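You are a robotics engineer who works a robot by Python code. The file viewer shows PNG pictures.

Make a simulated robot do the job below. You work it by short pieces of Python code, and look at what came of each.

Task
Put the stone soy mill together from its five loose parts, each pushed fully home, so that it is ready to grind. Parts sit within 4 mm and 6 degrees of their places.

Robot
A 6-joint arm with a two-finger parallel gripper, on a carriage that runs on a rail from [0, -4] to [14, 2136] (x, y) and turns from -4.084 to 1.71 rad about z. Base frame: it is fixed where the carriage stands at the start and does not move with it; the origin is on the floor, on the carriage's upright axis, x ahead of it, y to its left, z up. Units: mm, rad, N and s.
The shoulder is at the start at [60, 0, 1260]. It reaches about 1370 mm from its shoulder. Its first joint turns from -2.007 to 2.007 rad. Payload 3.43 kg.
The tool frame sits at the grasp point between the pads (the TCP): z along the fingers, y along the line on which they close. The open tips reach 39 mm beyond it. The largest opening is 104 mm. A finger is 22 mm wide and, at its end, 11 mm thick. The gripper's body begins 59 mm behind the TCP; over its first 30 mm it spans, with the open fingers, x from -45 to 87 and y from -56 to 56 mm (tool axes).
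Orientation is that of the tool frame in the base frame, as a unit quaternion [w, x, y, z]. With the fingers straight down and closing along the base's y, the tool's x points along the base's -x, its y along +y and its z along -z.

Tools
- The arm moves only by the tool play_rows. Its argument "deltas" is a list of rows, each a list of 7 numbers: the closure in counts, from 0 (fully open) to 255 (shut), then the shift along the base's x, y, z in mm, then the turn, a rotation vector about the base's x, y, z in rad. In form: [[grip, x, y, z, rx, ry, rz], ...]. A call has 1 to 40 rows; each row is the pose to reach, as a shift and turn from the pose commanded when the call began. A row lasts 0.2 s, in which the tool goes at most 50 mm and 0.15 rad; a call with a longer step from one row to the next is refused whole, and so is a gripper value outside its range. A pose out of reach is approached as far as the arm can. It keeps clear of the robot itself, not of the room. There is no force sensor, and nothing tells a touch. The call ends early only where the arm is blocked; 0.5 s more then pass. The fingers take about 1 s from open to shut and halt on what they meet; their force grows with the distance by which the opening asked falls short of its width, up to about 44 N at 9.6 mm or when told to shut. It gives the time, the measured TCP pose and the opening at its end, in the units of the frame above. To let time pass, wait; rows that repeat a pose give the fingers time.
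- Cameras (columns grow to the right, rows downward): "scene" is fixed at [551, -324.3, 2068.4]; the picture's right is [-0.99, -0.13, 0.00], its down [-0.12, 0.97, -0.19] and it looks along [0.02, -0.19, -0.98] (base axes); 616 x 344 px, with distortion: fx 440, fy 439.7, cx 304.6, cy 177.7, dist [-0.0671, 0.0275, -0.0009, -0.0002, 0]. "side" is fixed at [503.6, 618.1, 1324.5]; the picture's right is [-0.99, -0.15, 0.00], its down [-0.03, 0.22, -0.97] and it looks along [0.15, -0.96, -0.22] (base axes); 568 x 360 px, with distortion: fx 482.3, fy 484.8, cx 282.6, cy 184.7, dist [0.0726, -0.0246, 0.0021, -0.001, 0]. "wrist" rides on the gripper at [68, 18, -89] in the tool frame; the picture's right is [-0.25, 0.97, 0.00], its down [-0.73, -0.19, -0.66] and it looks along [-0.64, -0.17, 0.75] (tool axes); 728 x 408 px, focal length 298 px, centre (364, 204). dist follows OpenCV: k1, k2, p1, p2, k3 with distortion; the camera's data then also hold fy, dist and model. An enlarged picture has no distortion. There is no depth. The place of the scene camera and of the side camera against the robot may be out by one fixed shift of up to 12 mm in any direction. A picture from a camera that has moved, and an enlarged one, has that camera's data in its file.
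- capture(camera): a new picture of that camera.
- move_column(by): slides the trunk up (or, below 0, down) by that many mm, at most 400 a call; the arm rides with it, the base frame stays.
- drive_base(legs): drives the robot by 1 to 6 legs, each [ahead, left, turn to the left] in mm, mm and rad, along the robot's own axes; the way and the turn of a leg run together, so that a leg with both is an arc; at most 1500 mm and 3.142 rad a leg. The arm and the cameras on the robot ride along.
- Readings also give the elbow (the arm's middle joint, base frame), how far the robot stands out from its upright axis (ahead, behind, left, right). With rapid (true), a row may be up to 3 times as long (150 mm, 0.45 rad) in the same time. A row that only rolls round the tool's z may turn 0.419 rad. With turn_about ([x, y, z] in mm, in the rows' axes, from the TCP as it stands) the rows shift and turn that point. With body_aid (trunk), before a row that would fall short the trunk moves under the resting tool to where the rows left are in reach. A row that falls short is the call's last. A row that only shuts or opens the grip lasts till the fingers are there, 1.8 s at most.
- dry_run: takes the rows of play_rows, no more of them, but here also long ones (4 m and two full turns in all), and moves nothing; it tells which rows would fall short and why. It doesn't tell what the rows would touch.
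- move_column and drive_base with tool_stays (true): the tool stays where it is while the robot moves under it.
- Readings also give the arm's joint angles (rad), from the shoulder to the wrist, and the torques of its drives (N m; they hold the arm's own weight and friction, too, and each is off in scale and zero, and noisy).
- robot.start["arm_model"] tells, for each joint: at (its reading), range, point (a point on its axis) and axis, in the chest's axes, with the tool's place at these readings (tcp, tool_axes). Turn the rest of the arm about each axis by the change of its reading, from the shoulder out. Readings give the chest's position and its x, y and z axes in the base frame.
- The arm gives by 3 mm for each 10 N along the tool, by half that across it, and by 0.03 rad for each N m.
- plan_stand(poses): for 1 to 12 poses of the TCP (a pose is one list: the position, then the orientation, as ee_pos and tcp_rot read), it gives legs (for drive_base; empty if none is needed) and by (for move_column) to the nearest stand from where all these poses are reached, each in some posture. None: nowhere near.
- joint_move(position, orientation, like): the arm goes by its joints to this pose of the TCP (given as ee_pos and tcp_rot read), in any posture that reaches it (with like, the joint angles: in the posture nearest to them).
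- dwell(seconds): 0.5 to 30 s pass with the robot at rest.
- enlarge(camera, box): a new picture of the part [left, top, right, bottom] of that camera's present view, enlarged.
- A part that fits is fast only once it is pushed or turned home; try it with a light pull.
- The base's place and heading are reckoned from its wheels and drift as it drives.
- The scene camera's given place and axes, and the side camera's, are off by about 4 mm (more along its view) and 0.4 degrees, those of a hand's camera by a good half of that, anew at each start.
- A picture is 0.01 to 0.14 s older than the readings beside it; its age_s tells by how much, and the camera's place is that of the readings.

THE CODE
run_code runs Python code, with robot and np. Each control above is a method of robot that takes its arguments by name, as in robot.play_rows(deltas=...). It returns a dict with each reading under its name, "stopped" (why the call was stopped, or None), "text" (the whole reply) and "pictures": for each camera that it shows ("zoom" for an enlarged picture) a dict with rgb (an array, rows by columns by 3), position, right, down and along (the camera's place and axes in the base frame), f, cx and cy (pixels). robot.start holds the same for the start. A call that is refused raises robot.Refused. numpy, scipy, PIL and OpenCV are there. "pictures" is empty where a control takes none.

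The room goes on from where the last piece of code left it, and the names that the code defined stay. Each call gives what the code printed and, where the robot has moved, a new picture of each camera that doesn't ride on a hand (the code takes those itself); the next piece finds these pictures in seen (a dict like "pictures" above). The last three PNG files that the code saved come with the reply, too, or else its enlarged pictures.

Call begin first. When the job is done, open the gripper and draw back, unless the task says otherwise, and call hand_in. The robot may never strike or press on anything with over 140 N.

Request:
begin()

```text
The code runs in /workdir/runs/start0.
clock: 0.0
ee_pos: [848.4, 73.9, 1059.7]
tcp_rot: [0.0, 0.0, 1.0, 0.0]
width: 104.0
joint angles: [-0.094, 0.867, 0.0, 1.84, 0.0, 0.435, 0.094]
joint torques: [2.55, -62.16, -1.18, -6.88, 0.59, 0.21, 0.42]
elbow: [612.3, 51.3, 1670.3]
trunk travel left (down, up): [-875.0, 115.0]
robot x, y, heading: [-1.5, 0.9, 0.0]
stands out: [910.0, 306.0, 2367.0, 247.0]
chest position: [0.9, -0.3, 1259.3]
chest axes: [[1.0, 0.0, 0.0], [0.0, 1.0, 0.0], [0.0, 0.0, 1.0]]
at 0 s; pictures: scene, side
```

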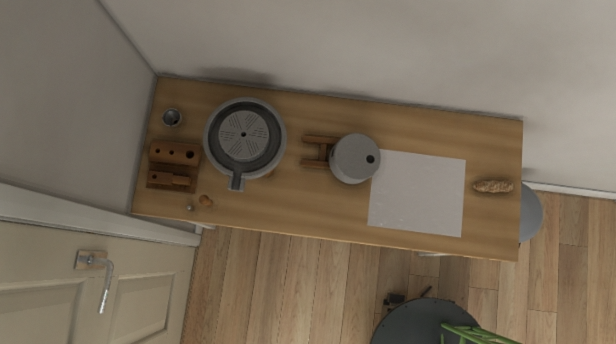

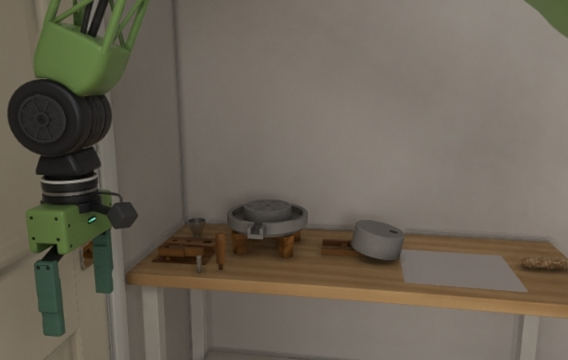

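```python
import json
print({k:v for k,v in robot.start.items() if k not in('pictures',)})
for c,p in robot.start['pictures'].items():
    print(c,{k:v for k,v in p.items() if k!='rgb'})
from PIL import Image
r=robot.enlarge(camera='scene',box=[130,85,300,230])
Image.fromarray(r['pictures']['zoom']['rgb']).save('a.png')
r2=robot.enlarge(camera='side',box=[140,185,320,290])
Image.fromarray(r2['pictures']['zoom']['rgb']).save('b.png')
r3=robot.enlarge(camera='side',box=[300,195,430,280])
Image.fromarray(r3['pictures']['zoom']['rgb']).save('c.png')
print({k:v for k,v in r3['pictures']['zoom'].items() if k!='rgb'})
```

```text
{'stopped': None, 'text': 'clock: 0.0\nee_pos: [848.4, 73.9, 1059.7]\ntcp_rot: [0.0, 0.0, 1.0, 0.0]\nwidth: 104.0\njoint angles: [-0.094, 0.867, 0.0, 1.84, 0.0, 0.435, 0.094]\njoint torques: [2.55, -62.16, -1.18, -6.88, 0.59, 0.21, 0.42]\nelbow: [612.3, 51.3, 1670.3]\ntrunk travel left (down, up): [-875.0, 115.0]\nrobot x, y, heading: [-1.5, 0.9, 0.0]\nstands out: [910.0, 306.0, 2367.0, 247.0]\nchest position: [0.9, -0.3, 1259.3]\nchest axes: [[1.0, 0.0, 0.0], [0.0, 1.0, 0.0], [0.0, 0.0, 1.0]]', 'clock': 0.0, 'ee_pos': [848.4, 73.9, 1059.7], 'tcp_rot': [0.0, 0.0, 1.0, 0.0], 'width': 104.0, 'joint angles': [-0.094, 0.867, 0.0, 1.84, 0.0, 0.435, 0.094], 'joint torques': [2.55, -62.16, -1.18, -6.88, 0.59, 0.21, 0.42], 'elbow': [612.3, 51.3, 1670.3], 'trunk travel left (down, up)': [-875.0, 115.0], 'robot x, y, heading': [-1.5, 0.9, 0.0], 'stands out': [910.0, 306.0, 2367.0, 247.0], 'chest position': [0.9, -0.3, 1259.3], 'chest axes': [[1.0, 0.0, 0.0], [0.0, 1.0, 0.0], [0.0, 0.0, 1.0]], 'arm_model': {'at': [-0.09355, 0.86708, 0.0, 1.83923, -0.00017, 0.43529, 0.09355], 'range': [[-1.95477, 1.95477], [-0.31416, 2.70526], [0.0, 0.0], [0.03491, 2.56563], [-2.86234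, 2.86234], [-2.00713, 2.00713], [-3.00197, 3.00197]], 'point': [[60.0, 0.0, -100.0], [60.0, 0.0, 0.0], [217.1, 14.7, 133.9], [613.7, 51.9, 411.1], [717.4, 61.7, 297.2], [848.7, 74.0, 13.5], [848.7, 74.0, -56.5]], 'axis': [[0.0, 0.0, -1.0], [-0.0934, 0.9956, 0.0], [0.0, 0.0, 0.0], [-0.0934, 0.9956, 0.0], [0.4198, 0.0394, -0.9068], [-0.0935, 0.9956, 0.0], [0.0001, 0.0, -1.0]], 'slides': [False, False, False, False, False, False, False], 'tcp': [848.7, 74.0, -201.0], 'tool_axes': [[-1.0, 0.0, -0.0001], [0.0, 1.0, 0.0], [0.0001, 0.0, -1.0]]}}
scene {'position': array([ 551. , -324.3, 2068.4]), 'right': array([-0.9919, -0.1267,  0.    ]), 'down': array([-0.1244,  0.9738, -0.1906]), 'along': array([ 0.0242, -0.1891, -0.9817]), 'f': 440.0, 'cx': 304.6, 'cy': 177.7, 'fy': 439.7, 'dist': array([-0.0671,  0.0275, -0.0009, -0.0002,  0.    ]), 'model': 'radial', 'age_s': 0.07}
wrist {'position': array([ 780.5,   93.1, 1148.9]), 'right': array([ 2.524e-01,  9.676e-01, -4.000e-04]), 'down': array([ 0.7302, -0.1901,  0.6562]), 'along': array([ 0.6349, -0.1659, -0.7546]), 'f': 298.1, 'cx': 364.0, 'cy': 204.0, 'age_s': 0.053}
side {'position': array([ 503.6,  618.1, 1324.5]), 'right': array([-0.9882, -0.1534,  0.    ]), 'down': array([-0.0344,  0.2218, -0.9745]), 'along': array([ 0.1495, -0.963 , -0.2245]), 'f': 482.3, 'cx': 282.6, 'cy': 184.7, 'fy': 484.8, 'dist': array([ 0.0726, -0.0246,  0.0021, -0.001 ,  0.    ]), 'model': 'radial', 'age_s': 0.067}
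{'position': array([ 503.6,  618.1, 1324.5]), 'right': array([-0.9882, -0.1534,  0.    ]), 'down': array([-0.0344,  0.2218, -0.9745]), 'along': array([ 0.1495, -0.963 , -0.2245]), 'f': 2043.4, 'cx': -63.3, 'cy': -42.9, 'age_s': 0.067}
at 0 s; pictures: a.png, b.png, c.png
```

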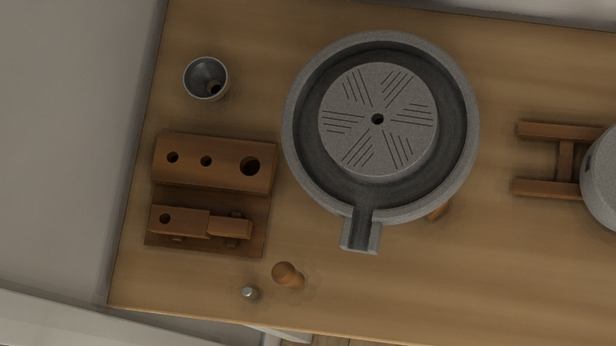

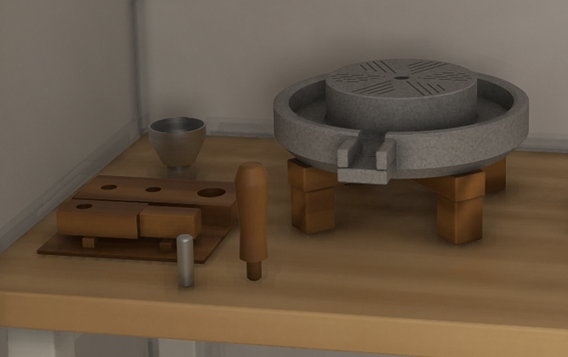

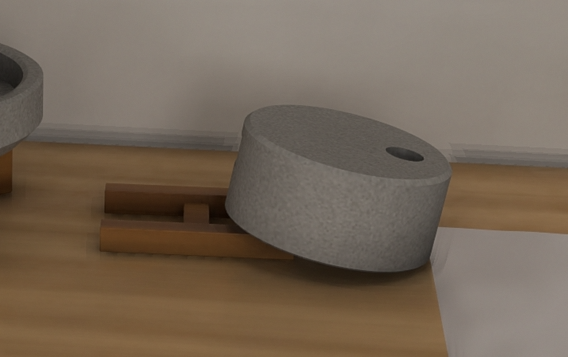

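```python
import cv2
from scipy.spatial.transform import Rotation as Rot
np.set_printoptions(precision=3,suppress=True,linewidth=160)
def ray(p,u,v):
    if 'dist' in p and p.get('dist') is not None:
        K=np.array([[p['f'],0,p['cx']],[0,p.get('fy',p['f']),p['cy']],[0,0,1]])
        x,y=cv2.undistortPoints(np.array([[[u,v]]],float),K,np.array(p['dist']))[0,0]
    else:
        x=(u-p['cx'])/p['f'];y=(v-p['cy'])/p['f']
    d=x*np.array(p['right'])+y*np.array(p['down'])+np.array(p['along'])
    return np.array(p['position'],float),d/np.linalg.norm(d)
def tri(*obs):
    A=np.zeros((3,3));b=np.zeros(3);R=[]
    for p,u,v in obs:
        o,d=ray(p,u,v);M=np.eye(3)-np.outer(d,d);A+=M;b+=M@o;R.append((o,M))
    X=np.linalg.solve(A,b)
    return X,[round(float(np.linalg.norm(M@(X-o))),2) for o,M in R]
def onz(p,u,v,z):
    o,d=ray(p,u,v);return o+d*(z-o[2])/d[2]
def proj(p,X):
    X=np.atleast_2d(X)-np.array(p['position'])
    x=X@np.array(p['right']);y=X@np.array(p['down']);z=X@np.array(p['along'])
    x=x/z;y=y/z
    if p.get('dist') is not None:
        k1,k2,p1,p2,k3=p['dist'];r2=x*x+y*y;s=1+k1*r2+k2*r2**2+k3*r2**3
        x,y=x*s+2*p1*x*y+p2*(r2+2*x*x),y*s+p1*(r2+2*y*y)+2*p2*x*y
    return np.stack([p['f']*x+p['cx'],p.get('fy',p['f'])*y+p['cy']],-1)
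A=r['pictures']['zoom'];B=r2['pictures']['zoom'];C=r3['pictures']['zoom']
for n,a,b in [('centre hole',(377,119),(402,77)),('pin top',(248,292),(185,238)),('handle top',(283,272),(251,166)),('funnel top',(206,77),(178,125)),('arm hole',(165,218),(84,206)),('rack hole1',(172,157),(109,187)),('rack hole3',(250,165),(211,192))]:
    print(n,*tri((A,*a),(B,*b)))
S0=robot.start['pictures']['scene'];D0=robot.start['pictures']['side']
print('feed',tri((S0,370.5,159),(C,404,153)))
print('corner',tri((S0,132,212),(D0,131,275)))
print('paper',tri((S0,461,237),(D0,523,290)))
r4=robot.enlarge(camera='scene',box=[290,115,410,200])
Image.fromarray(r4['pictures']['zoom']['rgb']).save('a.png')
Image.fromarray(robot.start['pictures']['wrist']['rgb']).save('b.png')
```

```text
centre hole [ 743.738 -628.07   976.621] [5.64, 5.64]
pin top [ 873.258 -430.432  898.343] [4.05, 4.05]
handle top [ 825.46  -451.815  950.86 ] [3.39, 3.39]
funnel top [ 961.275 -671.793  910.473] [5.67, 5.67]
arm hole [ 984.486 -503.837  891.478] [4.87, 4.87]
rack hole1 [ 993.206 -578.485  881.478] [5.7, 5.7]
rack hole3 [ 901.449 -580.387  880.867] [4.89, 4.89]
feed (array([ 406.535, -618.161,  921.759]), [3.93, 3.93])
corner (array([1038.114, -402.156,  855.083]), [8.6, 8.6])
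paper (array([ 134.824, -446.584,  861.022]), [1.69, 1.69])
at 0 s; pictures: a.png, b.png
```

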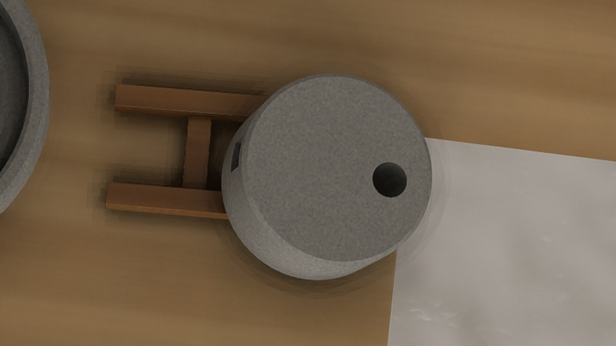

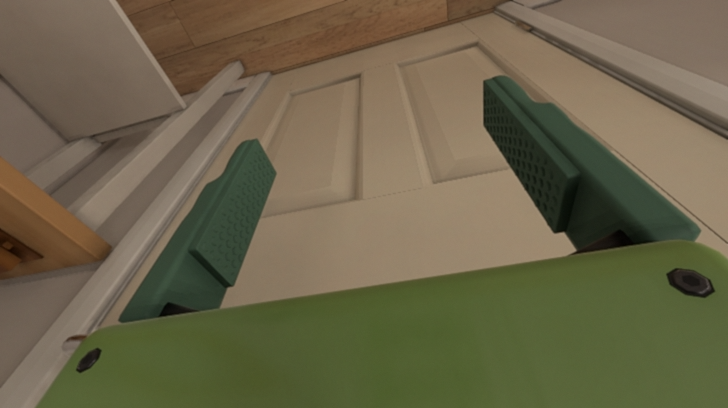

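```python
def q2R(q): return Rot.from_quat([q[1],q[2],q[3],q[0]])
def R2q(R):
    x,y,z,w=R.as_quat();return [w,x,y,z]
st={'p':np.array(robot.start['ee_pos']),'R':q2R(robot.start['tcp_rot']),'g':0,'last':robot.start}
def show(r):
    R=q2R(r['tcp_rot'])
    print('t',r['clock'],'pos',r['ee_pos'],'err',np.array(r['ee_pos'])-st['p'],'rerr',(R*st['R'].inv()).as_rotvec(),'w',r['width'],'stop',r['stopped'])
    print('   q',r['joint angles'],'tau',r['joint torques'])
def play(poses,verbose=True,**kw):
    # poses: list of (grip,p,R) absolute commanded
    r=None
    for i in range(0,len(poses),40):
        ch=poses[i:i+40]
        rows=[[float(g)]+[float(x) for x in (p-st['p'])]+[float(x) for x in (R*st['R'].inv()).as_rotvec()] for g,p,R in ch]
        r=robot.play_rows(deltas=rows,**kw)
        st['g'],st['p'],st['R']=ch[-1][0],np.array(ch[-1][1],float),ch[-1][2];st['last']=r
        if r['stopped']:
            print('STOPPED',r['text'])
            show(r)
            st['p']=np.array(r['ee_pos']);st['R']=q2R(r['tcp_rot'])
            raise RuntimeError('stopped')
    if verbose: show(r)
    return r
def seg(p0,R0,p1,R1,g,v=35,w=0.12):
    rv=(R1*R0.inv()).as_rotvec()
    n=max(1,int(np.ceil(max(np.linalg.norm(p1-p0)/v,np.linalg.norm(rv)/w))))
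    if n>=3:
        s=np.r_[0.4,np.ones(n-1),0.6,0.25];s=np.cumsum(s)/s.sum()
    else: s=np.arange(1,n+1)/n
    return [(g,p0+(p1-p0)*t,Rot.from_rotvec(rv*t)*R0) for t in s]
def move(p=None,R=None,g=None,v=35,w=0.12,d=None,verbose=True):
    p=st['p'] if p is None else np.array(p,float)
    if d is not None: p=p+np.array(d,float)
    R=st['R'] if R is None else R
    g=st['g'] if g is None else g
    return play(seg(st['p'],st['R'],p,R,g,v,w),verbose)
def grip(g,n=2): return play([(g,st['p'],st['R'])]*n)
def g_of(w): return float(np.clip(255*(1-w/104),0,255))
def dry(p,R):
    r=robot.dry_run(deltas=[[st['g']]+list(map(float,np.array(p)-st['p']))+list(map(float,(R*st['R'].inv()).as_rotvec()))]);print(r['text'])
R_down=q2R([0,0,1,0])
def Rz(a): return Rot.from_rotvec([0,0,np.radians(a)])
def Rx(a): return Rot.from_rotvec([np.radians(a),0,0])
def Ry(a): return Rot.from_rotvec([0,np.radians(a),0])
P={}
def cap(name,cam='wrist',fn=None):
    p=robot.capture(camera=cam)['pictures'][cam];P[name]=p
    Image.fromarray(p['rgb']).save(fn or name+'.png');return p
def zoom(name,cam,box,fn=None):
    p=robot.enlarge(camera=cam,box=[int(b) for b in box])['pictures']['zoom'];P[name]=p
    Image.fromarray(p['rgb']).save(fn or name+'.png');return p
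Rl=Rz(-90)*R_down
dry([700,-300,1150],Rl)
move([800,-50,1150],Rz(-20)*R_down)
move([620,-400,1130],Rl)
cap('w1')
```

```text
would fall short: row 1 (row 1: the arm would meet the robot's body; short by 49.0 mm and 0.175 rad; no clear posture reaches the last pose from here; it does with the tool turned by [-0.262, 0.0, 0.0] rad about the base axes; with body_aid the robot looks for a place from which the rows are in reach)
t 1.9 pos [799.6, -48.8, 1148.4] err [-0.4  1.2 -1.6] rerr [ 0.006 -0.003  0.005] w 104.0 stop None
   q [0.068, 0.716, 0.0, 1.946, 0.01, 0.476, 0.267] tau [3.2, -56.03, -1.85, -7.1, 0.57, 0.5, 0.36]
t 4.0 pos [697.5, -246.9, 1138.3] err [ 77.5 153.1   8.3] rerr [0.003 0.003 0.535] w 104.0 stop None
   q [0.37, 0.688, 0.0, 2.079, 0.005, 0.38, 0.661] tau [3.88, -53.7, -1.37, -5.79, 0.64, 0.23, 0.39]
at 4 s; pictures: scene, side, w1.png
```

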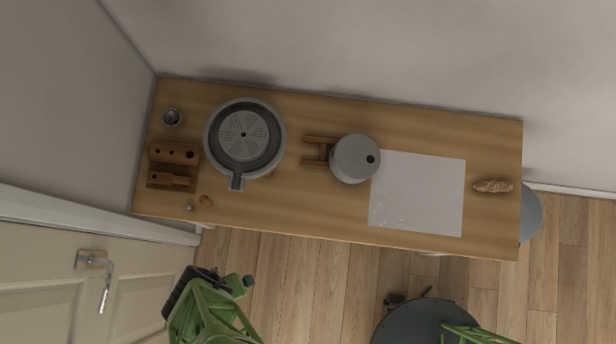

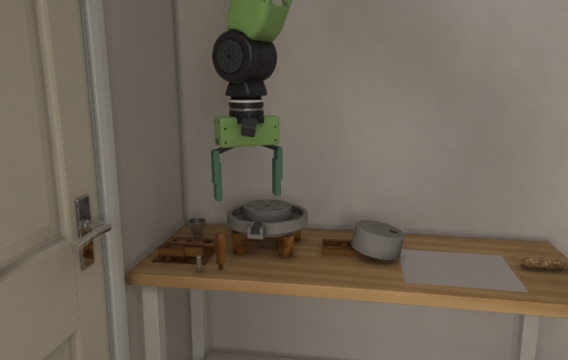

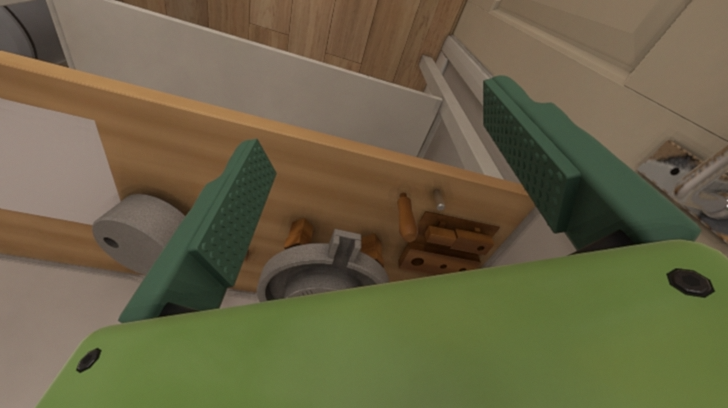

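```python
print(st['last']['text'])
print({k:v for k,v in st['last'].items() if k not in ('text','pictures')})
def resync():
    r=st['last'];st['p']=np.array(r['ee_pos']);st['R']=q2R(r['tcp_rot'])
resync()
for p in ([740,-450,1130],[740,-630,1130],[450,-620,1130],[960,-670,950],[450,-620,950]):
    for a in (0,-45,-90):
        print(p,a,end=': ');dry(p,Rz(a)*R_down)
print(robot.plan_stand(poses=[[740,-630,1130]+R2q(Rl),[450,-620,950]+R2q(Rl),[960,-670,950]+R2q(Rl),[870,-430,900]+R2q(Rl)])['text'])
```

```text
clock: 4.0
ee_pos: [697.5, -246.9, 1138.3]
tcp_rot: [-0.002, 0.495, 0.869, 0.0]
width: 104.0
joint angles: [0.37, 0.688, 0.0, 2.079, 0.005, 0.38, 0.661]
joint torques: [3.88, -53.7, -1.37, -5.79, 0.64, 0.23, 0.39]
elbow: [503.2, -171.3, 1764.8]
out of reach, approached as far as the arm can: row 8 (row 8: the arm would meet the robot's body; short by 16.0 mm and 0.052 rad)
joints allow a turn about the tool's z of: [2.269, -3.665]
trunk travel left (down, up): [-875.0, 115.0]
robot x, y, heading: [-1.5, 1.0, 0.0]
stands out: [769.0, 306.0, 2367.0, 312.0]
chest position: [1.0, -0.1, 1259.3]
chest axes: [[1.0, 0.0002, -0.0001], [-0.0002, 1.0, -0.0001], [0.0001, 0.0001, 1.0]]
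{'stopped': None, 'clock': 4.0, 'ee_pos': [697.5, -246.9, 1138.3], 'tcp_rot': [-0.002, 0.495, 0.869, 0.0], 'width': 104.0, 'joint angles': [0.37, 0.688, 0.0, 2.079, 0.005, 0.38, 0.661], 'joint torques': [3.88, -53.7, -1.37, -5.79, 0.64, 0.23, 0.39], 'elbow': [503.2, -171.3, 1764.8], 'out of reach, approached as far as the arm can': "row 8 (row 8: the arm would meet the robot's body; short by 16.0 mm and 0.052 rad)", "joints allow a turn about the tool's z of": [2.269, -3.665], 'trunk travel left (down, up)': [-875.0, 115.0], 'robot x, y, heading': [-1.5, 1.0, 0.0], 'stands out': [769.0, 306.0, 2367.0, 312.0], 'chest position': [1.0, -0.1, 1259.3], 'chest axes': [[1.0, 0.0002, -0.0001], [-0.0002, 1.0, -0.0001], [0.0001, 0.0001, 1.0]]}
[740, -450, 1130] 0: would fall short: row 1 (row 1: the arm would meet the robot's body; short by 208.0 mm and 1.03 rad; no clear posture reaches the last pose from here; with body_aid the robot looks for a place from which the rows are in reach)
[740, -450, 1130] -45: would fall short: row 1 (row 1: the arm would meet the robot's body; short by 208.0 mm and 0.244 rad; no clear posture reaches the last pose from here; with body_aid the robot looks for a place from which the rows are in reach)
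[740, -450, 1130] -90: would fall short: row 1 (row 1: the arm would meet the robot's body; short by 208.0 mm and 0.541 rad; no clear posture reaches the last pose from here; with body_aid the robot looks for a place from which the rows are in reach)
[740, -630, 1130] 0: would fall short: row 1 (row 1: the arm would meet the robot's body; short by 385.0 mm and 1.03 rad; no clear posture reaches the last pose from here; with body_aid the robot looks for a place from which the rows are in reach)
[740, -630, 1130] -45: would fall short: row 1 (row 1: the arm would meet the robot's body; short by 385.0 mm and 0.262 rad; no clear posture reaches the last pose from here; with body_aid the robot looks for a place from which the rows are in reach)
[740, -630, 1130] -90: would fall short: row 1 (row 1: the arm would meet the robot's body; short by 385.0 mm and 0.541 rad; no clear posture reaches the last pose from here; with body_aid the robot looks for a place from which the rows are in reach)
[450, -620, 1130] 0: would fall short: row 1 (row 1: the arm would meet the robot's body; short by 447.0 mm and 1.047 rad; no clear posture reaches the last pose from here; with body_aid the robot looks for a place from which the rows are in reach)
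[450, -620, 1130] -45: would fall short: row 1 (row 1: the arm would meet the robot's body; short by 447.0 mm and 0.262 rad; no clear posture reaches the last pose from here; with body_aid the robot looks for a place from which the rows are in reach)
[450, -620, 1130] -90: would fall short: row 1 (row 1: the arm would meet the robot's body; short by 447.0 mm and 0.524 rad; no clear posture reaches the last pose from here; with body_aid the robot looks for a place from which the rows are in reach)
[960, -670, 950] 0: would fall short: row 1 (row 1: the arm would meet the robot's body; short by 532.0 mm and 1.03 rad; no clear posture reaches the last pose from here; with body_aid the robot looks for a place from which the rows are in reach)
[960, -670, 950] -45: would fall short: row 1 (row 1: the arm would meet the robot's body; short by 532.0 mm and 0.244 rad; no clear posture reaches the last pose from here; with body_aid the robot looks for a place from which the rows are in reach)
[960, -670, 950] -90: would fall short: row 1 (row 1: the arm would meet the robot's body; short by 532.0 mm and 0.541 rad; no clear posture reaches the last pose from here; with body_aid the robot looks for a place from which the rows are in reach)
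[450, -620, 950] 0: would fall short: row 1 (row 1: the arm would meet the robot's body; short by 485.0 mm and 1.03 rad; no clear posture reaches the last pose from here; with body_aid the robot looks for a place from which the rows are in reach)
[450, -620, 950] -45: would fall short: row 1 (row 1: the arm would meet the robot's body; short by 485.0 mm and 0.244 rad; no clear posture reaches the last pose from here; with body_aid the robot looks for a place from which the rows are in reach)
[450, -620, 950] -90: would fall short: row 1 (row 1: the arm would meet the robot's body; short by 485.0 mm and 0.541 rad; no clear posture reaches the last pose from here; with body_aid the robot looks for a place from which the rows are in reach)
legs: None
by: None
at 4 s; pictures: scene, side
```

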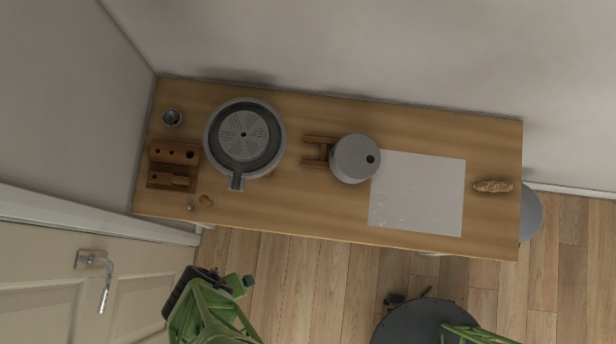

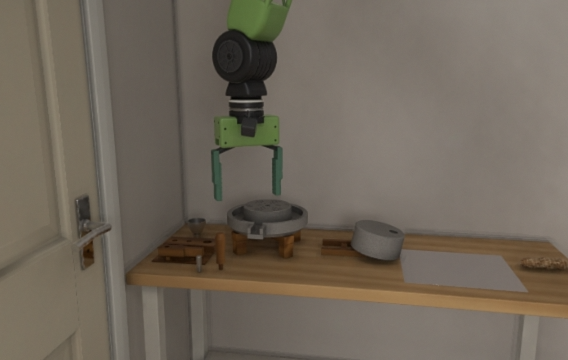

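```python
for p in ([740,-450,1130],[740,-630,1130],[450,-620,1130],[960,-670,950],[450,-620,950],[870,-430,900],[740,-630,1000]):
    for a in (0,-90,90):
        r=robot.plan_stand(poses=[list(p)+R2q(Rz(a)*R_down)])
        print(p,a,r['legs'],r['by'])
```

```text
[740, -450, 1130] 0 [[0.0, 0.0, -0.262]] 0.0
[740, -450, 1130] -90 [[0.0, 0.0, -0.262]] 0.0
[740, -450, 1130] 90 [[0.0, 0.0, -0.262]] 0.0
[740, -630, 1130] 0 [[0.0, 0.0, -0.524]] 0.0
[740, -630, 1130] -90 [[0.0, 0.0, -0.524]] 0.0
[740, -630, 1130] 90 [[0.0, 0.0, -0.524]] 0.0
[450, -620, 1130] 0 [[0.0, 0.0, 0.262]] 0.0
[450, -620, 1130] -90 [[0.0, 0.0, 0.262]] 0.0
[450, -620, 1130] 90 [[0.0, 0.0, 0.262]] 0.0
[960, -670, 950] 0 None None
[960, -670, 950] -90 None None
[960, -670, 950] 90 None None
[450, -620, 950] 0 [[0.0, 0.0, 0.262]] 0.0
[450, -620, 950] -90 [[0.0, 0.0, 0.262]] 0.0
[450, -620, 950] 90 [[0.0, 0.0, 0.262]] 0.0
[870, -430, 900] 0 [[0.0, 0.0, -0.262]] 0.0
[870, -430, 900] -90 [[0.0, 0.0, -0.262]] 0.0
[870, -430, 900] 90 [[0.0, 0.0, -0.262]] 0.0
[740, -630, 1000] 0 [[0.0, 0.0, -0.524]] 0.0
[740, -630, 1000] -90 [[0.0, 0.0, -0.524]] 0.0
[740, -630, 1000] 90 [[0.0, 0.0, -0.524]] 0.0
at 4 s; pictures: scene, side
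```

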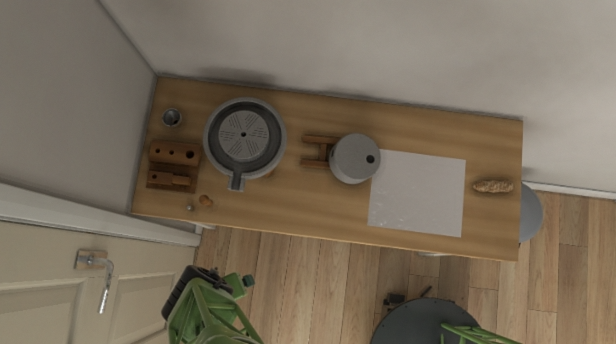

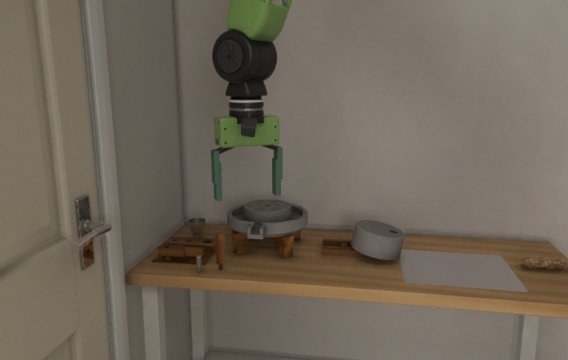

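```python
def play(poses,verbose=True,**kw):
    r=None
    for i in range(0,len(poses),40):
        ch=poses[i:i+40]
        rows=[[float(g)]+[float(x) for x in (p-st['p'])]+[float(x) for x in (R*st['R'].inv()).as_rotvec()] for g,p,R in ch]
        r=robot.play_rows(deltas=rows,**kw)
        st['g'],st['p'],st['R']=ch[-1][0],np.array(ch[-1][1],float),ch[-1][2];st['last']=r
        if r['stopped'] or any('out of reach' in k for k in r):
            print('STOPPED',r['text'])
            show(r);resync()
            raise RuntimeError('stopped')
    if verbose: show(r)
    return r
r=robot.drive_base(legs=[[0,0,-0.85]]);st['last']=r;print(r['text']);resync()
for p in ([740,-450,1130],[740,-630,1130],[450,-620,1130],[960,-670,950],[960,-670,900],[450,-620,950],[350,-620,950],[985,-500,900],[870,-430,900]):
    for a in (-90,):
        print(p,a,end=': ');dry(p,Rz(a)*R_down)
cap('w1')
```

```text
clock: 6.4
ee_pos: [280.1, -685.0, 1138.1]
tcp_rot: [0.0, 0.807, 0.59, 0.0]
width: 104.0
joint angles: [0.37, 0.686, 0.0, 2.082, 0.0, 0.372, 0.667]
joint torques: [1.42, -53.39, -1.65, -5.54, 0.7, 0.23, 0.21]
elbow: [206.6, -486.8, 1762.5]
trunk travel left (down, up): [-875.0, 115.0]
robot x, y, heading: [-2.7, -0.3, -0.84]
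stands out: [767.0, 1845.0, 1688.0, 312.0]
chest position: [0.7, -0.5, 1259.3]
chest axes: [[0.6662, -0.7458, 0.0001], [0.7458, 0.6662, 0.0003], [-0.0003, -0.0001, 1.0]]
[740, -450, 1130] -90: every row is in reach
[740, -630, 1130] -90: every row is in reach
[450, -620, 1130] -90: every row is in reach
[960, -670, 950] -90: every row is in reach
[960, -670, 900] -90: every row is in reach
[450, -620, 950] -90: every row is in reach
[350, -620, 950] -90: every row is in reach
[985, -500, 900] -90: would fall short: row 1 (row 1: the arm would meet the robot's body; short by 37.0 mm and 0.017 rad; no clear posture reaches the last pose from here; it does with the tool turned by [0.192, -0.192, 0.0] rad about the base axes; with body_aid the robot looks for a place from which the rows are in reach)
[870, -430, 900] -90: would fall short: row 1 (row 1: the arm would meet the robot's body; short by 47.0 mm and 0.017 rad; no clear posture reaches the last pose from here; it does with the tool turned by [0.262, 0.0, 0.0] rad about the base axes; with body_aid the robot looks for a place from which the rows are in reach)
at 6 s; pictures: scene, side, w1.png
```

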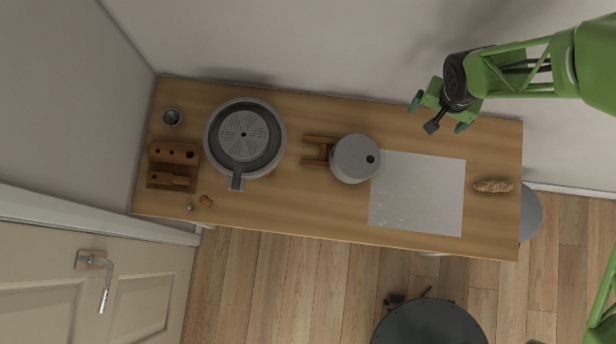

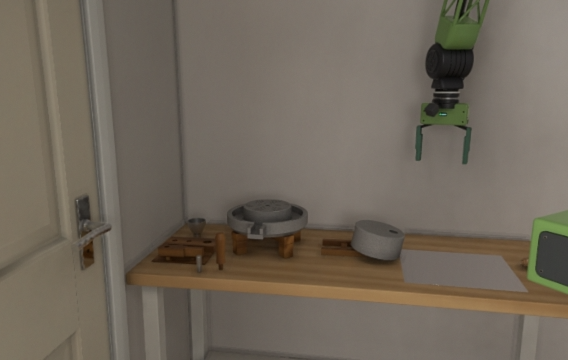

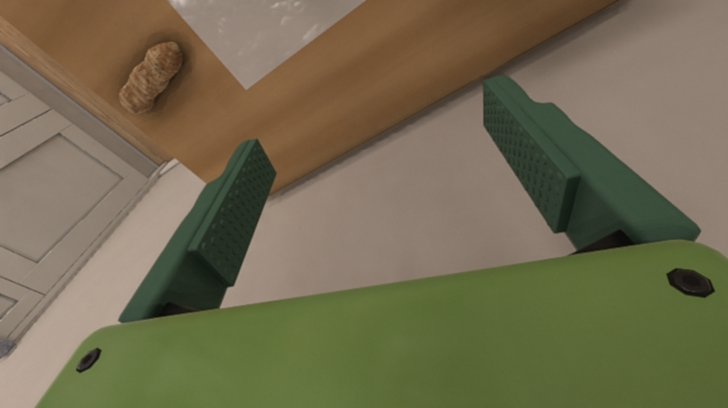

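```python
for n,uv in dict(backL=(157,74),backR=(523,120),frontL=(132,212),frontR=(517,260)).items(): print(n,onz(S0,*uv,857))
move([450,-540,1130],Rl)
r=robot.drive_base(legs=[[0,0,0.12]]);st['last']=r;print(r['text']);resync()
move([470,-640,1060],Rl)
cap('s1')
```

```text
backL [1055.488 -813.392  857.   ]
backR [ -31.366 -809.051  857.   ]
frontL [1046.197 -399.65   857.   ]
frontR [ -28.136 -402.421  857.   ]
t 8.6 pos [449.4, -538.4, 1129.7] err [-0.6  1.6 -0.3] rerr [-0.004  0.004 -0.   ] w 104.0 stop None
   q [0.037, 0.67, 0.0, 2.18, -0.016, 0.291, 0.709] tau [2.3, -50.59, -1.17, -4.53, 0.55, 0.29, 0.5]
clock: 9.7
ee_pos: [510.3, -482.4, 1130.6]
tcp_rot: [0.001, 0.665, 0.747, -0.002]
width: 104.0
joint angles: [0.037, 0.67, 0.0, 2.18, -0.014, 0.291, 0.707]
joint torques: [1.18, -50.29, -1.52, -3.99, 0.65, 0.25, 0.44]
elbow: [382.5, -360.9, 1773.0]
trunk travel left (down, up): [-875.0, 115.0]
robot x, y, heading: [0.7, -0.0, -0.722]
stands out: [757.0, 1655.0, 1874.0, 265.0]
chest position: [1.1, -0.5, 1259.3]
chest axes: [[0.7501, -0.6614, 0.0], [0.6614, 0.7501, 0.0], [0.0, -0.0001, 1.0]]
t 11.7 pos [470.2, -640.3, 1060.5] err [ 0.2 -0.3  0.5] rerr [-0.     0.003  0.006] w 104.0 stop None
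   q [0.232, 0.827, 0.0, 1.976, -0.007, 0.342, 0.618] tau [1.92, -57.7, -1.36, -5.05, 0.45, 0.22, 0.41]
at 12 s; pictures: scene, side, s1.png
```

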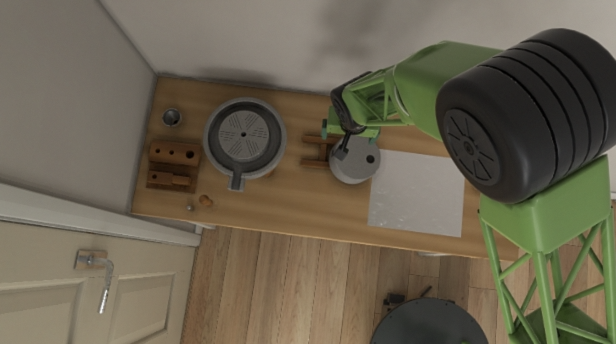

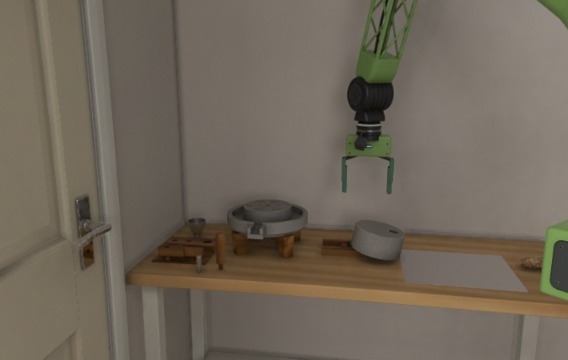

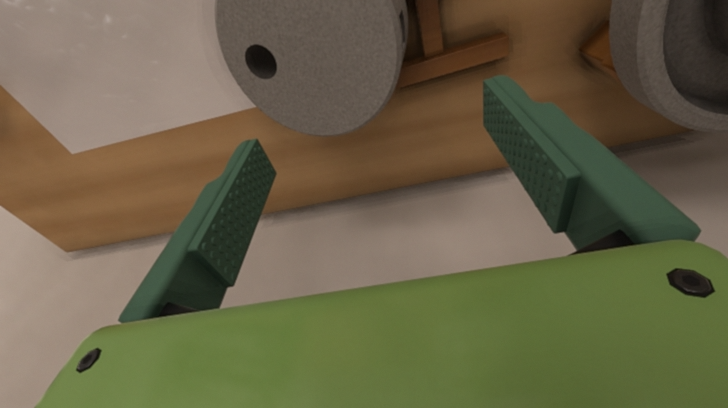

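```python
move([450,-570,1040],Rl);cap('s2')
move([560,-590,1040],Rz(-130)*R_down);cap('s3')
move([440,-500,1000],Rl);cap('s4')
```

```text
t 13.1 pos [449.0, -570.2, 1039.5] err [-1.  -0.2 -0.5] rerr [-0.     0.003  0.006] w 104.0 stop None
   q [0.195, 0.819, 0.0, 2.135, -0.014, 0.188, 0.661] tau [3.07, -55.39, -0.74, -3.1, 0.73, 0.33, 0.24]
t 15.1 pos [559.7, -589.1, 1040.1] err [-0.3  0.9  0.1] rerr [-0.002  0.004  0.001] w 104.0 stop None
   q [0.094, 0.866, 0.0, 1.934, -0.01, 0.344, 1.461] tau [2.59, -61.68, -1.07, -5.17, 0.81, 0.24, 0.22]
t 17.2 pos [440.3, -499.5, 999.5] err [ 0.3  0.5 -0.5] rerr [0.001 0.001 0.003] w 104.0 stop None
   q [0.138, 0.862, 0.0, 2.267, -0.07, 0.014, 0.778] tau [3.25, -56.44, -1.26, -0.42, 0.32, 0.17, 0.61]
at 17 s; pictures: scene, side, s2.png, s3.png, s4.png
```

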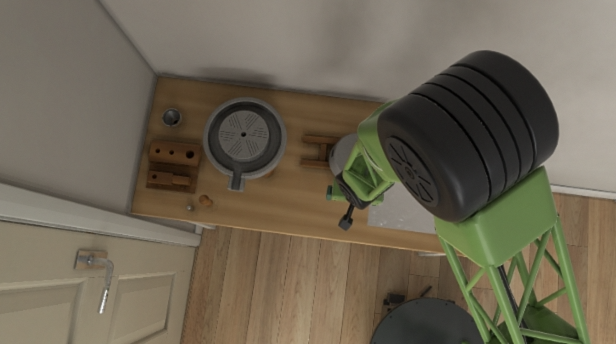

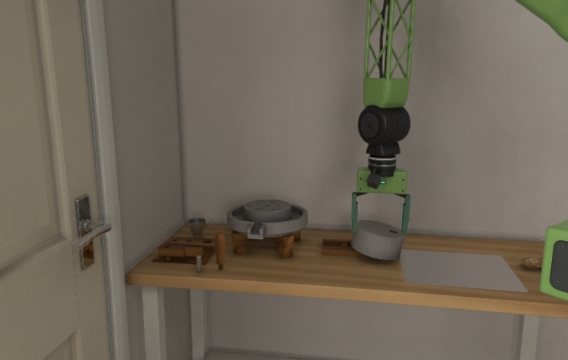

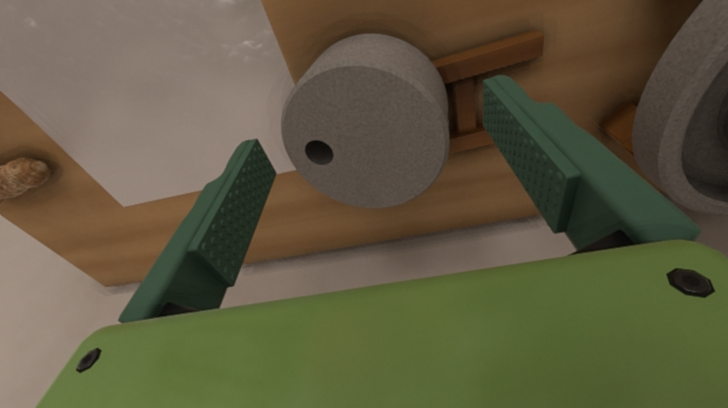

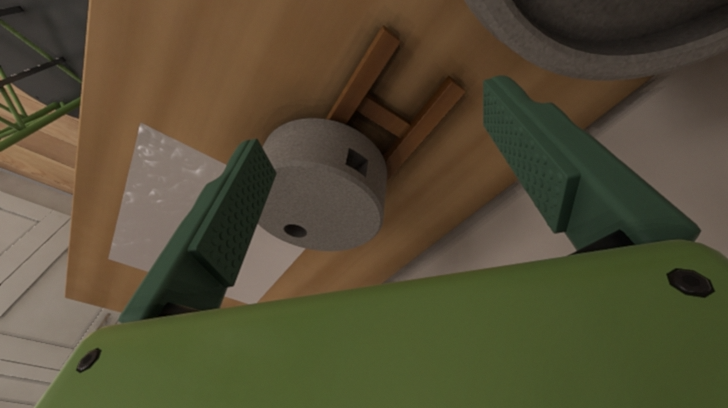

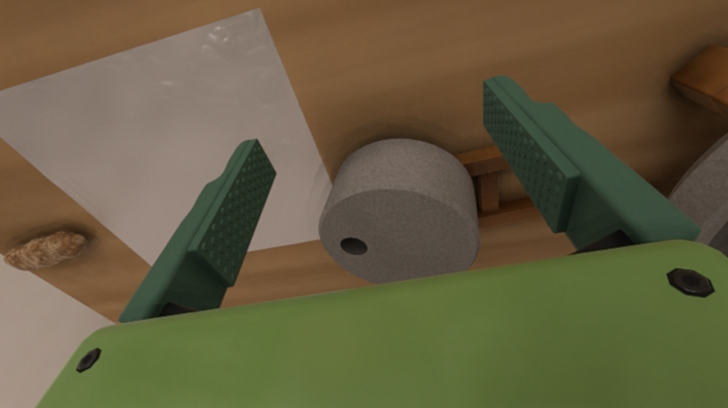

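```python
move([500,-540,1100],Rl)
move([740,-590,1100],Rl);cap('m1')
move([920,-560,1070],Rl);cap('m2')
move([900,-450,1040],Rl);cap('m3')
```

```text
t 18.9 pos [499.4, -540.2, 1100.1] err [-0.6 -0.2  0.1] rerr [0.    0.003 0.003] w 104.0 stop None
   q [0.112, 0.735, 0.0, 2.11, -0.003, 0.298, 0.738] tau [2.92, -53.46, -2.1, -4.72, 0.76, 0.18, 0.18]
t 21.2 pos [738.9, -590.8, 1099.1] err [-1.1 -0.8 -0.9] rerr [0.001 0.004 0.003] w 104.0 stop None
   q [-0.052, 0.901, 0.0, 1.588, -0.002, 0.656, 0.901] tau [2.61, -66.5, -1.49, -8.82, 0.68, 0.32, 0.26]
t 23.3 pos [920.0, -561.0, 1070.4] err [ 0.  -1.   0.4] rerr [0.    0.003 0.003] w 104.0 stop None
   q [-0.187, 1.087, 0.0, 1.168, -0.002, 0.888, 1.033] tau [2.22, -73.58, -1.53, -11.99, 0.7, 0.37, 0.31]
t 24.9 pos [900.2, -450.5, 1039.1] err [ 0.2 -0.5 -0.9] rerr [-0.     0.003  0.003] w 104.0 stop None
   q [-0.276, 1.031, 0.0, 1.405, -0.002, 0.707, 1.124] tau [1.88, -70.01, -1.98, -9.18, 0.73, 0.24, 0.41]
at 25 s; pictures: scene, side, m1.png, m2.png, m3.png
```

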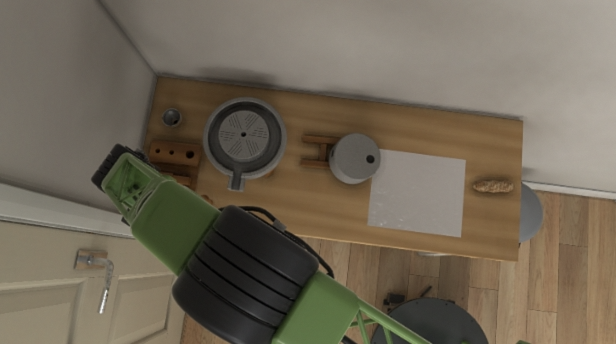

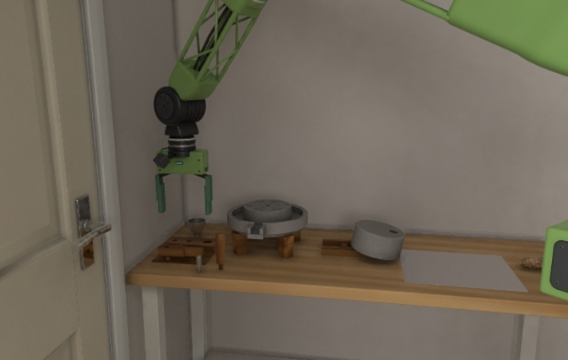

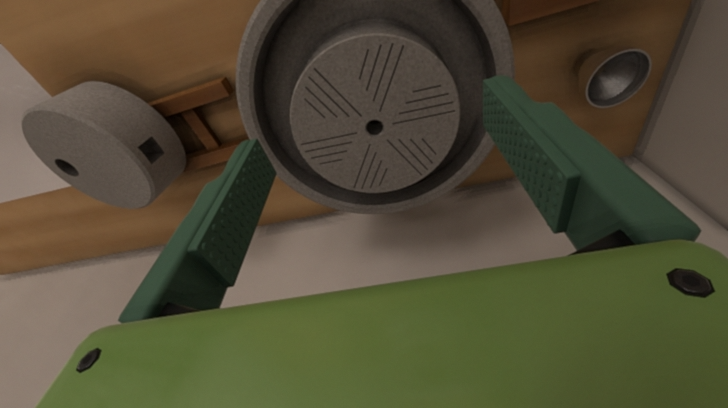

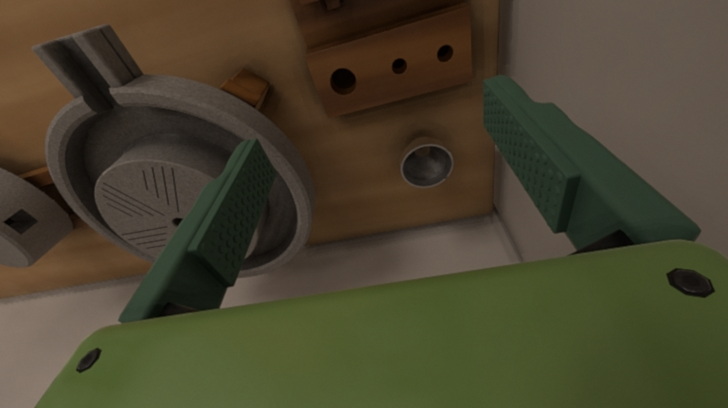

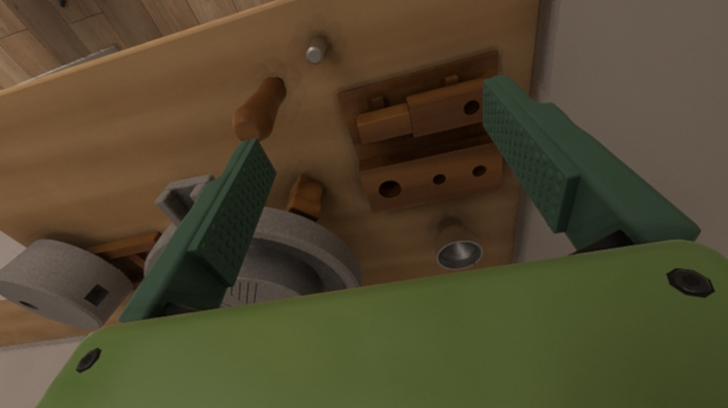

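```python
def tagpose(p):
    r=st['last'];p['tp']=np.array(r['ee_pos']);p['tR']=q2R(r['tcp_rot'])
zoom('m3a','wrist',[210,20,420,150]);
zoom('m3b','wrist',[320,40,540,215]);
zoom('m3c','wrist',[400,205,520,275]);
```

```text
at 25 s; pictures: m3a.png, m3b.png, m3c.png
```

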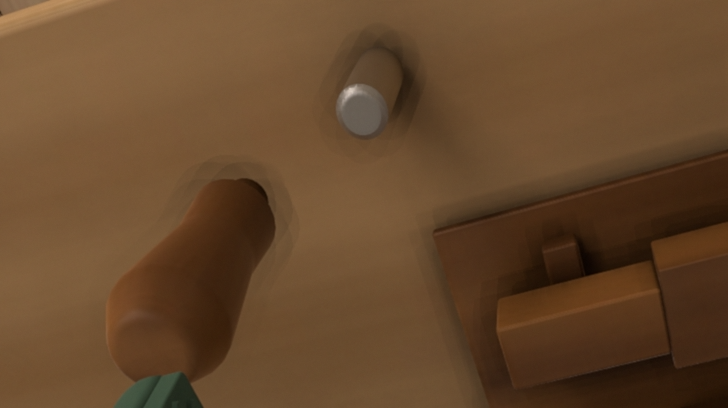

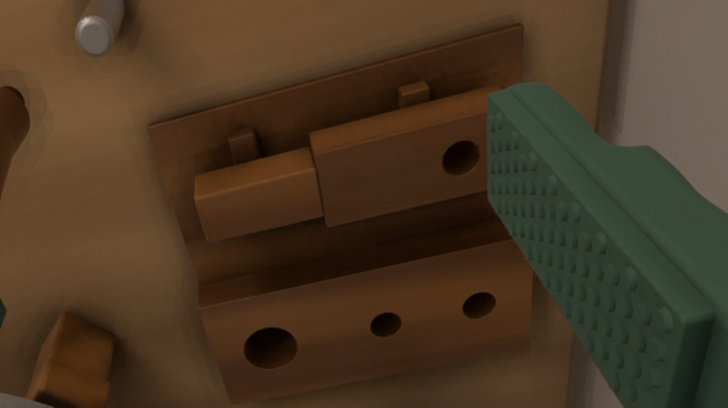

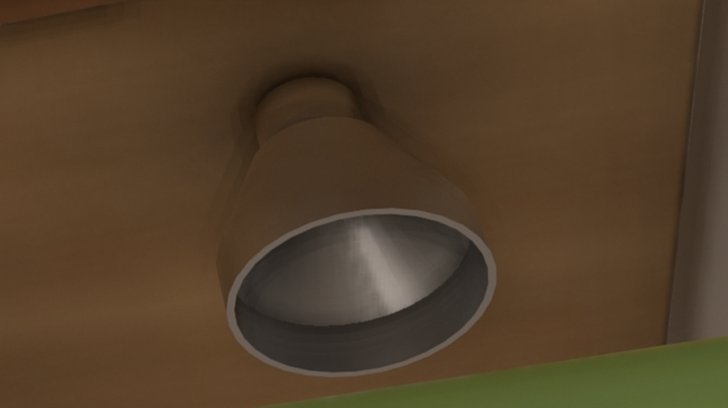

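```python
print('feed',tri((P['s1'],261,61.5),(P['s2'],319,152.5),(P['s3'],295,231),(P['s4'],353.5,246),(P['m1'],67,168)))
print('sock',tri((P['s3'],357,161),(P['m1'],151,150),(P['m2'],20,221),(P['m3'],97,295)))
print('mill',tri((P['m1'],374.5,127.5),(P['m2'],178,222)))
print('rack3',tri((P['m2'],343,81),(P['m3'],390,189)))
print('rack2',tri((P['m2'],399.5,66),(P['m3'],439,179.5)))
print('rack1',tri((P['m2'],445,53),(P['m3'],479.5,171)))
print('funnel',tri((P['m1'],618,78),(P['m2'],427,166),(P['m3'],460,254.5)))
print('paper',tri((P['s1'],72,153),(P['s2'],122,207),(P['s3'],257,304)))
print('paper2',tri((P['s4'],259,9),(P['s3'],140,123)))
print('rail',tri((P['s2'],541,31),(P['s3'],384,27),(P['m1'],223,77)))
for n in ['s1','s2','s3','m1','m2','m3','m3a']: print(n,P[n]['position'],P[n]['f'],P[n]['cx'],P[n]['cy'])
```

```text
feed (array([ 399.887, -616.037,  921.504]), [1.77, 1.95, 1.57, 0.47, 1.94])
sock (array([ 504.001, -621.842,  921.193]), [0.21, 0.89, 0.99, 1.86])
mill (array([ 738.058, -624.975,  979.632]), [0.47, 0.47])
rack3 (array([ 894.825, -577.766,  881.469]), [1.23, 1.23])
rack2 (array([ 946.534, -578.072,  881.22 ]), [0.78, 0.78])
rack1 (array([ 986.55 , -577.313,  881.444]), [1.08, 1.08])
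funnel (array([ 956.076, -667.183,  911.465]), [0.7, 1.81, 1.49])
paper (array([ 100.563, -671.401,  841.204]), [4.09, 1.65, 4.05])
paper2 (array([ 381.671, -445.395,  855.711]), [0.46, 0.46])
rail (array([ 586.433, -586.508,  865.242]), [2.53, 2.76, 0.56])
s1 [ 487.5 -571.1 1149. ] 298.1 364.0 204.0
s2 [ 466.4 -500.7 1129.1] 298.1 364.0 204.0
s3 [ 617.7 -548.1 1128.6] 298.1 364.0 204.0
m1 [ 757.4 -521.5 1189.9] 298.1 364.0 204.0
m2 [ 936.7 -491.8 1160.2] 298.1 364.0 204.0
m3 [ 918.6 -381.9 1129.4] 298.1 364.0 204.0
m3a [ 918.6 -381.9 1129.4] 935.6 517.8 577.5
at 25 s; pictures: none, as the robot has not moved
```

```python
def camR(p): return np.stack([p['right'],p['down'],p['along']],1)
for i in range(3):
    r=robot.capture(camera='wrist');p=r['pictures']['wrist']
    if i==0: print(r['text'])
    if 'ee_pos' in r:
        R=q2R(r['tcp_rot']);print(r['ee_pos'],r['tcp_rot'],R.inv().apply(p['position']-np.array(r['ee_pos'])))
    print(p['position'],camR(p).T.ravel())
r=robot.dwell(seconds=0.5);print(r['text'])
p=robot.capture(camera='wrist')['pictures']['wrist'];R=q2R(r['tcp_rot'])
print(p['position'],R.inv().apply(p['position']-np.array(r['ee_pos'])));print((R.inv().as_matrix()@camR(p)).T)
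r=robot.dwell(seconds=0.5);print(r['text'])
```

```text
taken
[ 918.6 -381.9 1129.4] [ 0.968 -0.25  -0.002 -0.187 -0.73   0.657 -0.166 -0.636 -0.754]
[ 918.6 -381.9 1129.4] [ 0.968 -0.25  -0.002 -0.187 -0.73   0.657 -0.166 -0.636 -0.754]
[ 918.6 -381.9 1129.4] [ 0.968 -0.25  -0.002 -0.187 -0.73   0.657 -0.166 -0.636 -0.754]
clock: 25.4
ee_pos: [900.0, -450.4, 1039.2]
tcp_rot: [-0.001, 0.706, 0.708, -0.001]
width: 104.0
joint angles: [-0.276, 1.031, 0.0, 1.407, 0.0, 0.707, 1.122]
joint torques: [2.38, -70.93, -0.84, -10.04, 0.79, 0.26, 0.35]
elbow: [598.8, -306.8, 1576.7]
trunk travel left (down, up): [-875.0, 115.0]
robot x, y, heading: [0.6, 0.1, -0.722]
stands out: [1043.0, 1655.0, 1874.0, 265.0]
chest position: [1.0, -0.3, 1259.3]
chest axes: [[0.7502, -0.6613, 0.0], [0.6613, 0.7502, 0.0], [0.0, 0.0, 1.0]]
[ 918.5 -381.7 1129.6] [ 68.648  18.438 -90.452]
[[-0.252  0.968 -0.001]
 [-0.73  -0.191 -0.656]
 [-0.635 -0.165  0.755]]
clock: 25.9
ee_pos: [900.1, -450.4, 1039.2]
tcp_rot: [-0.001, 0.706, 0.708, -0.001]
width: 104.0
joint angles: [-0.276, 1.031, 0.0, 1.405, 0.0, 0.707, 1.122]
joint torques: [1.72, -71.16, -1.65, -9.42, 0.69, 0.36, 0.4]
elbow: [598.8, -306.8, 1576.7]
trunk travel left (down, up): [-875.0, 115.0]
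robot x, y, heading: [0.6, 0.1, -0.722]
stands out: [1043.0, 1655.0, 1874.0, 265.0]
chest position: [1.0, -0.3, 1259.3]
chest axes: [[0.7502, -0.6613, 0.0], [0.6613, 0.7502, 0.0], [0.0, 0.0, 1.0]]
at 26 s; pictures: scene, side
```

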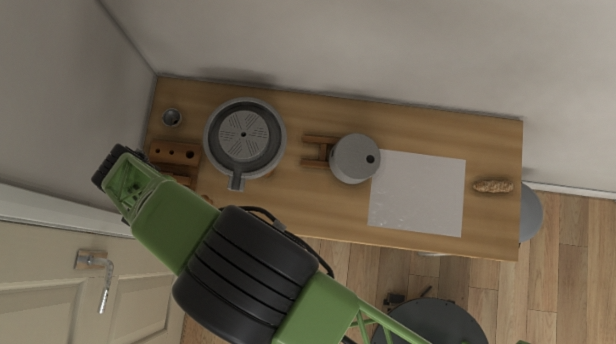

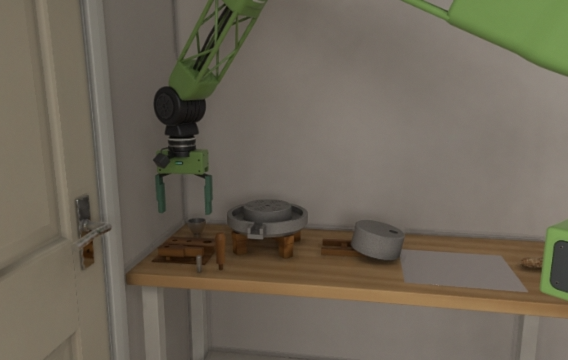

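```python
F={'rack3':([894.8,-577.8,881.4],12),'rack2':([946.5,-578,881.3],7),'rack1':([986.5,-577.3,881.4],7.5),'mill':([738,-625,979.6],7),
   'funnel':([956,-667.2,911.5],26),'crank':(list(onz(P['m3'],472,107,891)),7.5),'pin':(list(onz(P['m3'],314.5,55,899)),7)}
print(F)
im=P['m2']['rgb'].astype(int)
def greenmask(rgb):
    im=rgb.astype(int);m=(im[...,1]>im[...,0]+6)&(im[...,1]>=im[...,2])
    m=cv2.morphologyEx(m.astype(np.uint8),cv2.MORPH_CLOSE,np.ones((9,9),np.uint8));m[325:]=1
    return cv2.dilate(m,np.ones((5,5),np.uint8))>0
GM=greenmask(P['m2']['rgb'])
def circ(c,rad,n=48,R=None):
    a=np.linspace(0,2*np.pi,n,endpoint=False);X=np.stack([np.cos(a),np.sin(a),0*a],1)*rad
    if R is not None: X=R.apply(X)
    return np.array(c)+X
def zbox(uv,w=122):
    h=w*408/728
    l=np.clip(uv[0]-w/2,0,728-w);t=np.clip(uv[1]-h/2,0,408-h)
    return [int(l),int(t),int(l+w),int(t+h)]
V=[]
def view(feats=None):
    r=robot.dwell(seconds=0.5);st['last']=r
    p=robot.capture(camera='wrist')['pictures']['wrist']
    v={'full':p,'tp':np.array(r['ee_pos']),'tR':q2R(r['tcp_rot']),'cp':st['p'].copy(),'cR':st['R'],'z':{}}
    for n,(c,rad) in (feats or F).items():
        uv=proj(p,circ(c,rad+2))
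        if (np.array(c)-p['position'])@p['along']<30: continue
        if uv.min()<2 or uv[:,0].max()>725 or uv[:,1].max()>405: continue
        if GM[uv[:,1].astype(int),uv[:,0].astype(int)].any(): continue
        w=max(122,1.3*np.ptp(uv[:,0]),1.3*np.ptp(uv[:,1])*728/408)
        v['z'][n]=robot.enlarge(camera='wrist',box=zbox(uv.mean(0),min(w,720)))['pictures']['zoom']
    V.append(v);print(len(V)-1,list(v['z']))
    return v
view()
for p,R in [([930,-490,1000],Rl),([900,-530,1080],Rz(-50)*R_down),([880,-540,1080],Rz(0)*R_down),([900,-600,1080],Rz(40)*R_down),([900,-600,1080],Rz(85)*R_down),([800,-560,1130],Rz(40)*R_down),([720,-600,1100],R_down),([760,-560,1060],Rl),([850,-560,1130],Rz(-140)*R_down),([880,-570,1100],Rz(-175)*R_down),([850,-560,1130],Rx(20)*Rl),([900,-520,1020],Rx(25)*Rl)]:
    move(p,R,verbose=False);view()
print(st['last']['joint angles'])
```

```text
{'rack3': ([894.8, -577.8, 881.4], 12), 'rack2': ([946.5, -578, 881.3], 7), 'rack1': ([986.5, -577.3, 881.4], 7.5), 'mill': ([738, -625, 979.6], 7), 'funnel': ([956, -667.2, 911.5], 26), 'crank': ([np.float64(979.1943631285749), np.float64(-502.17302118061247), np.float64(891.0)], 7.5), 'pin': ([np.float64(869.0240679715948), np.float64(-430.71792173221536), np.float64(899.0)], 7)}
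0 ['rack3', 'rack2', 'rack1', 'funnel', 'pin']
1 ['rack3', 'rack2', 'rack1', 'crank']
2 ['rack3', 'rack2', 'rack1', 'mill', 'funnel', 'crank']
3 ['rack3', 'rack2', 'rack1', 'crank']
4 ['rack3', 'rack2', 'rack1', 'funnel', 'crank']
5 ['rack3', 'rack2', 'rack1', 'crank', 'pin']
6 ['rack3', 'rack2', 'rack1', 'crank', 'pin']
7 ['rack3', 'rack2', 'rack1', 'mill', 'funnel', 'crank']
8 ['rack3', 'rack2', 'mill']
9 ['mill']
10 ['rack3', 'mill', 'pin']
11 ['rack3', 'rack2', 'mill', 'funnel', 'crank']
12 ['rack3', 'rack2', 'rack1', 'pin']
[-0.133, 1.168, 0.0, 1.133, 0.4, 1.126, 0.75]
at 59 s; pictures: scene, side, 183_zoom.png, 184_zoom.png, 185_zoom.png
```

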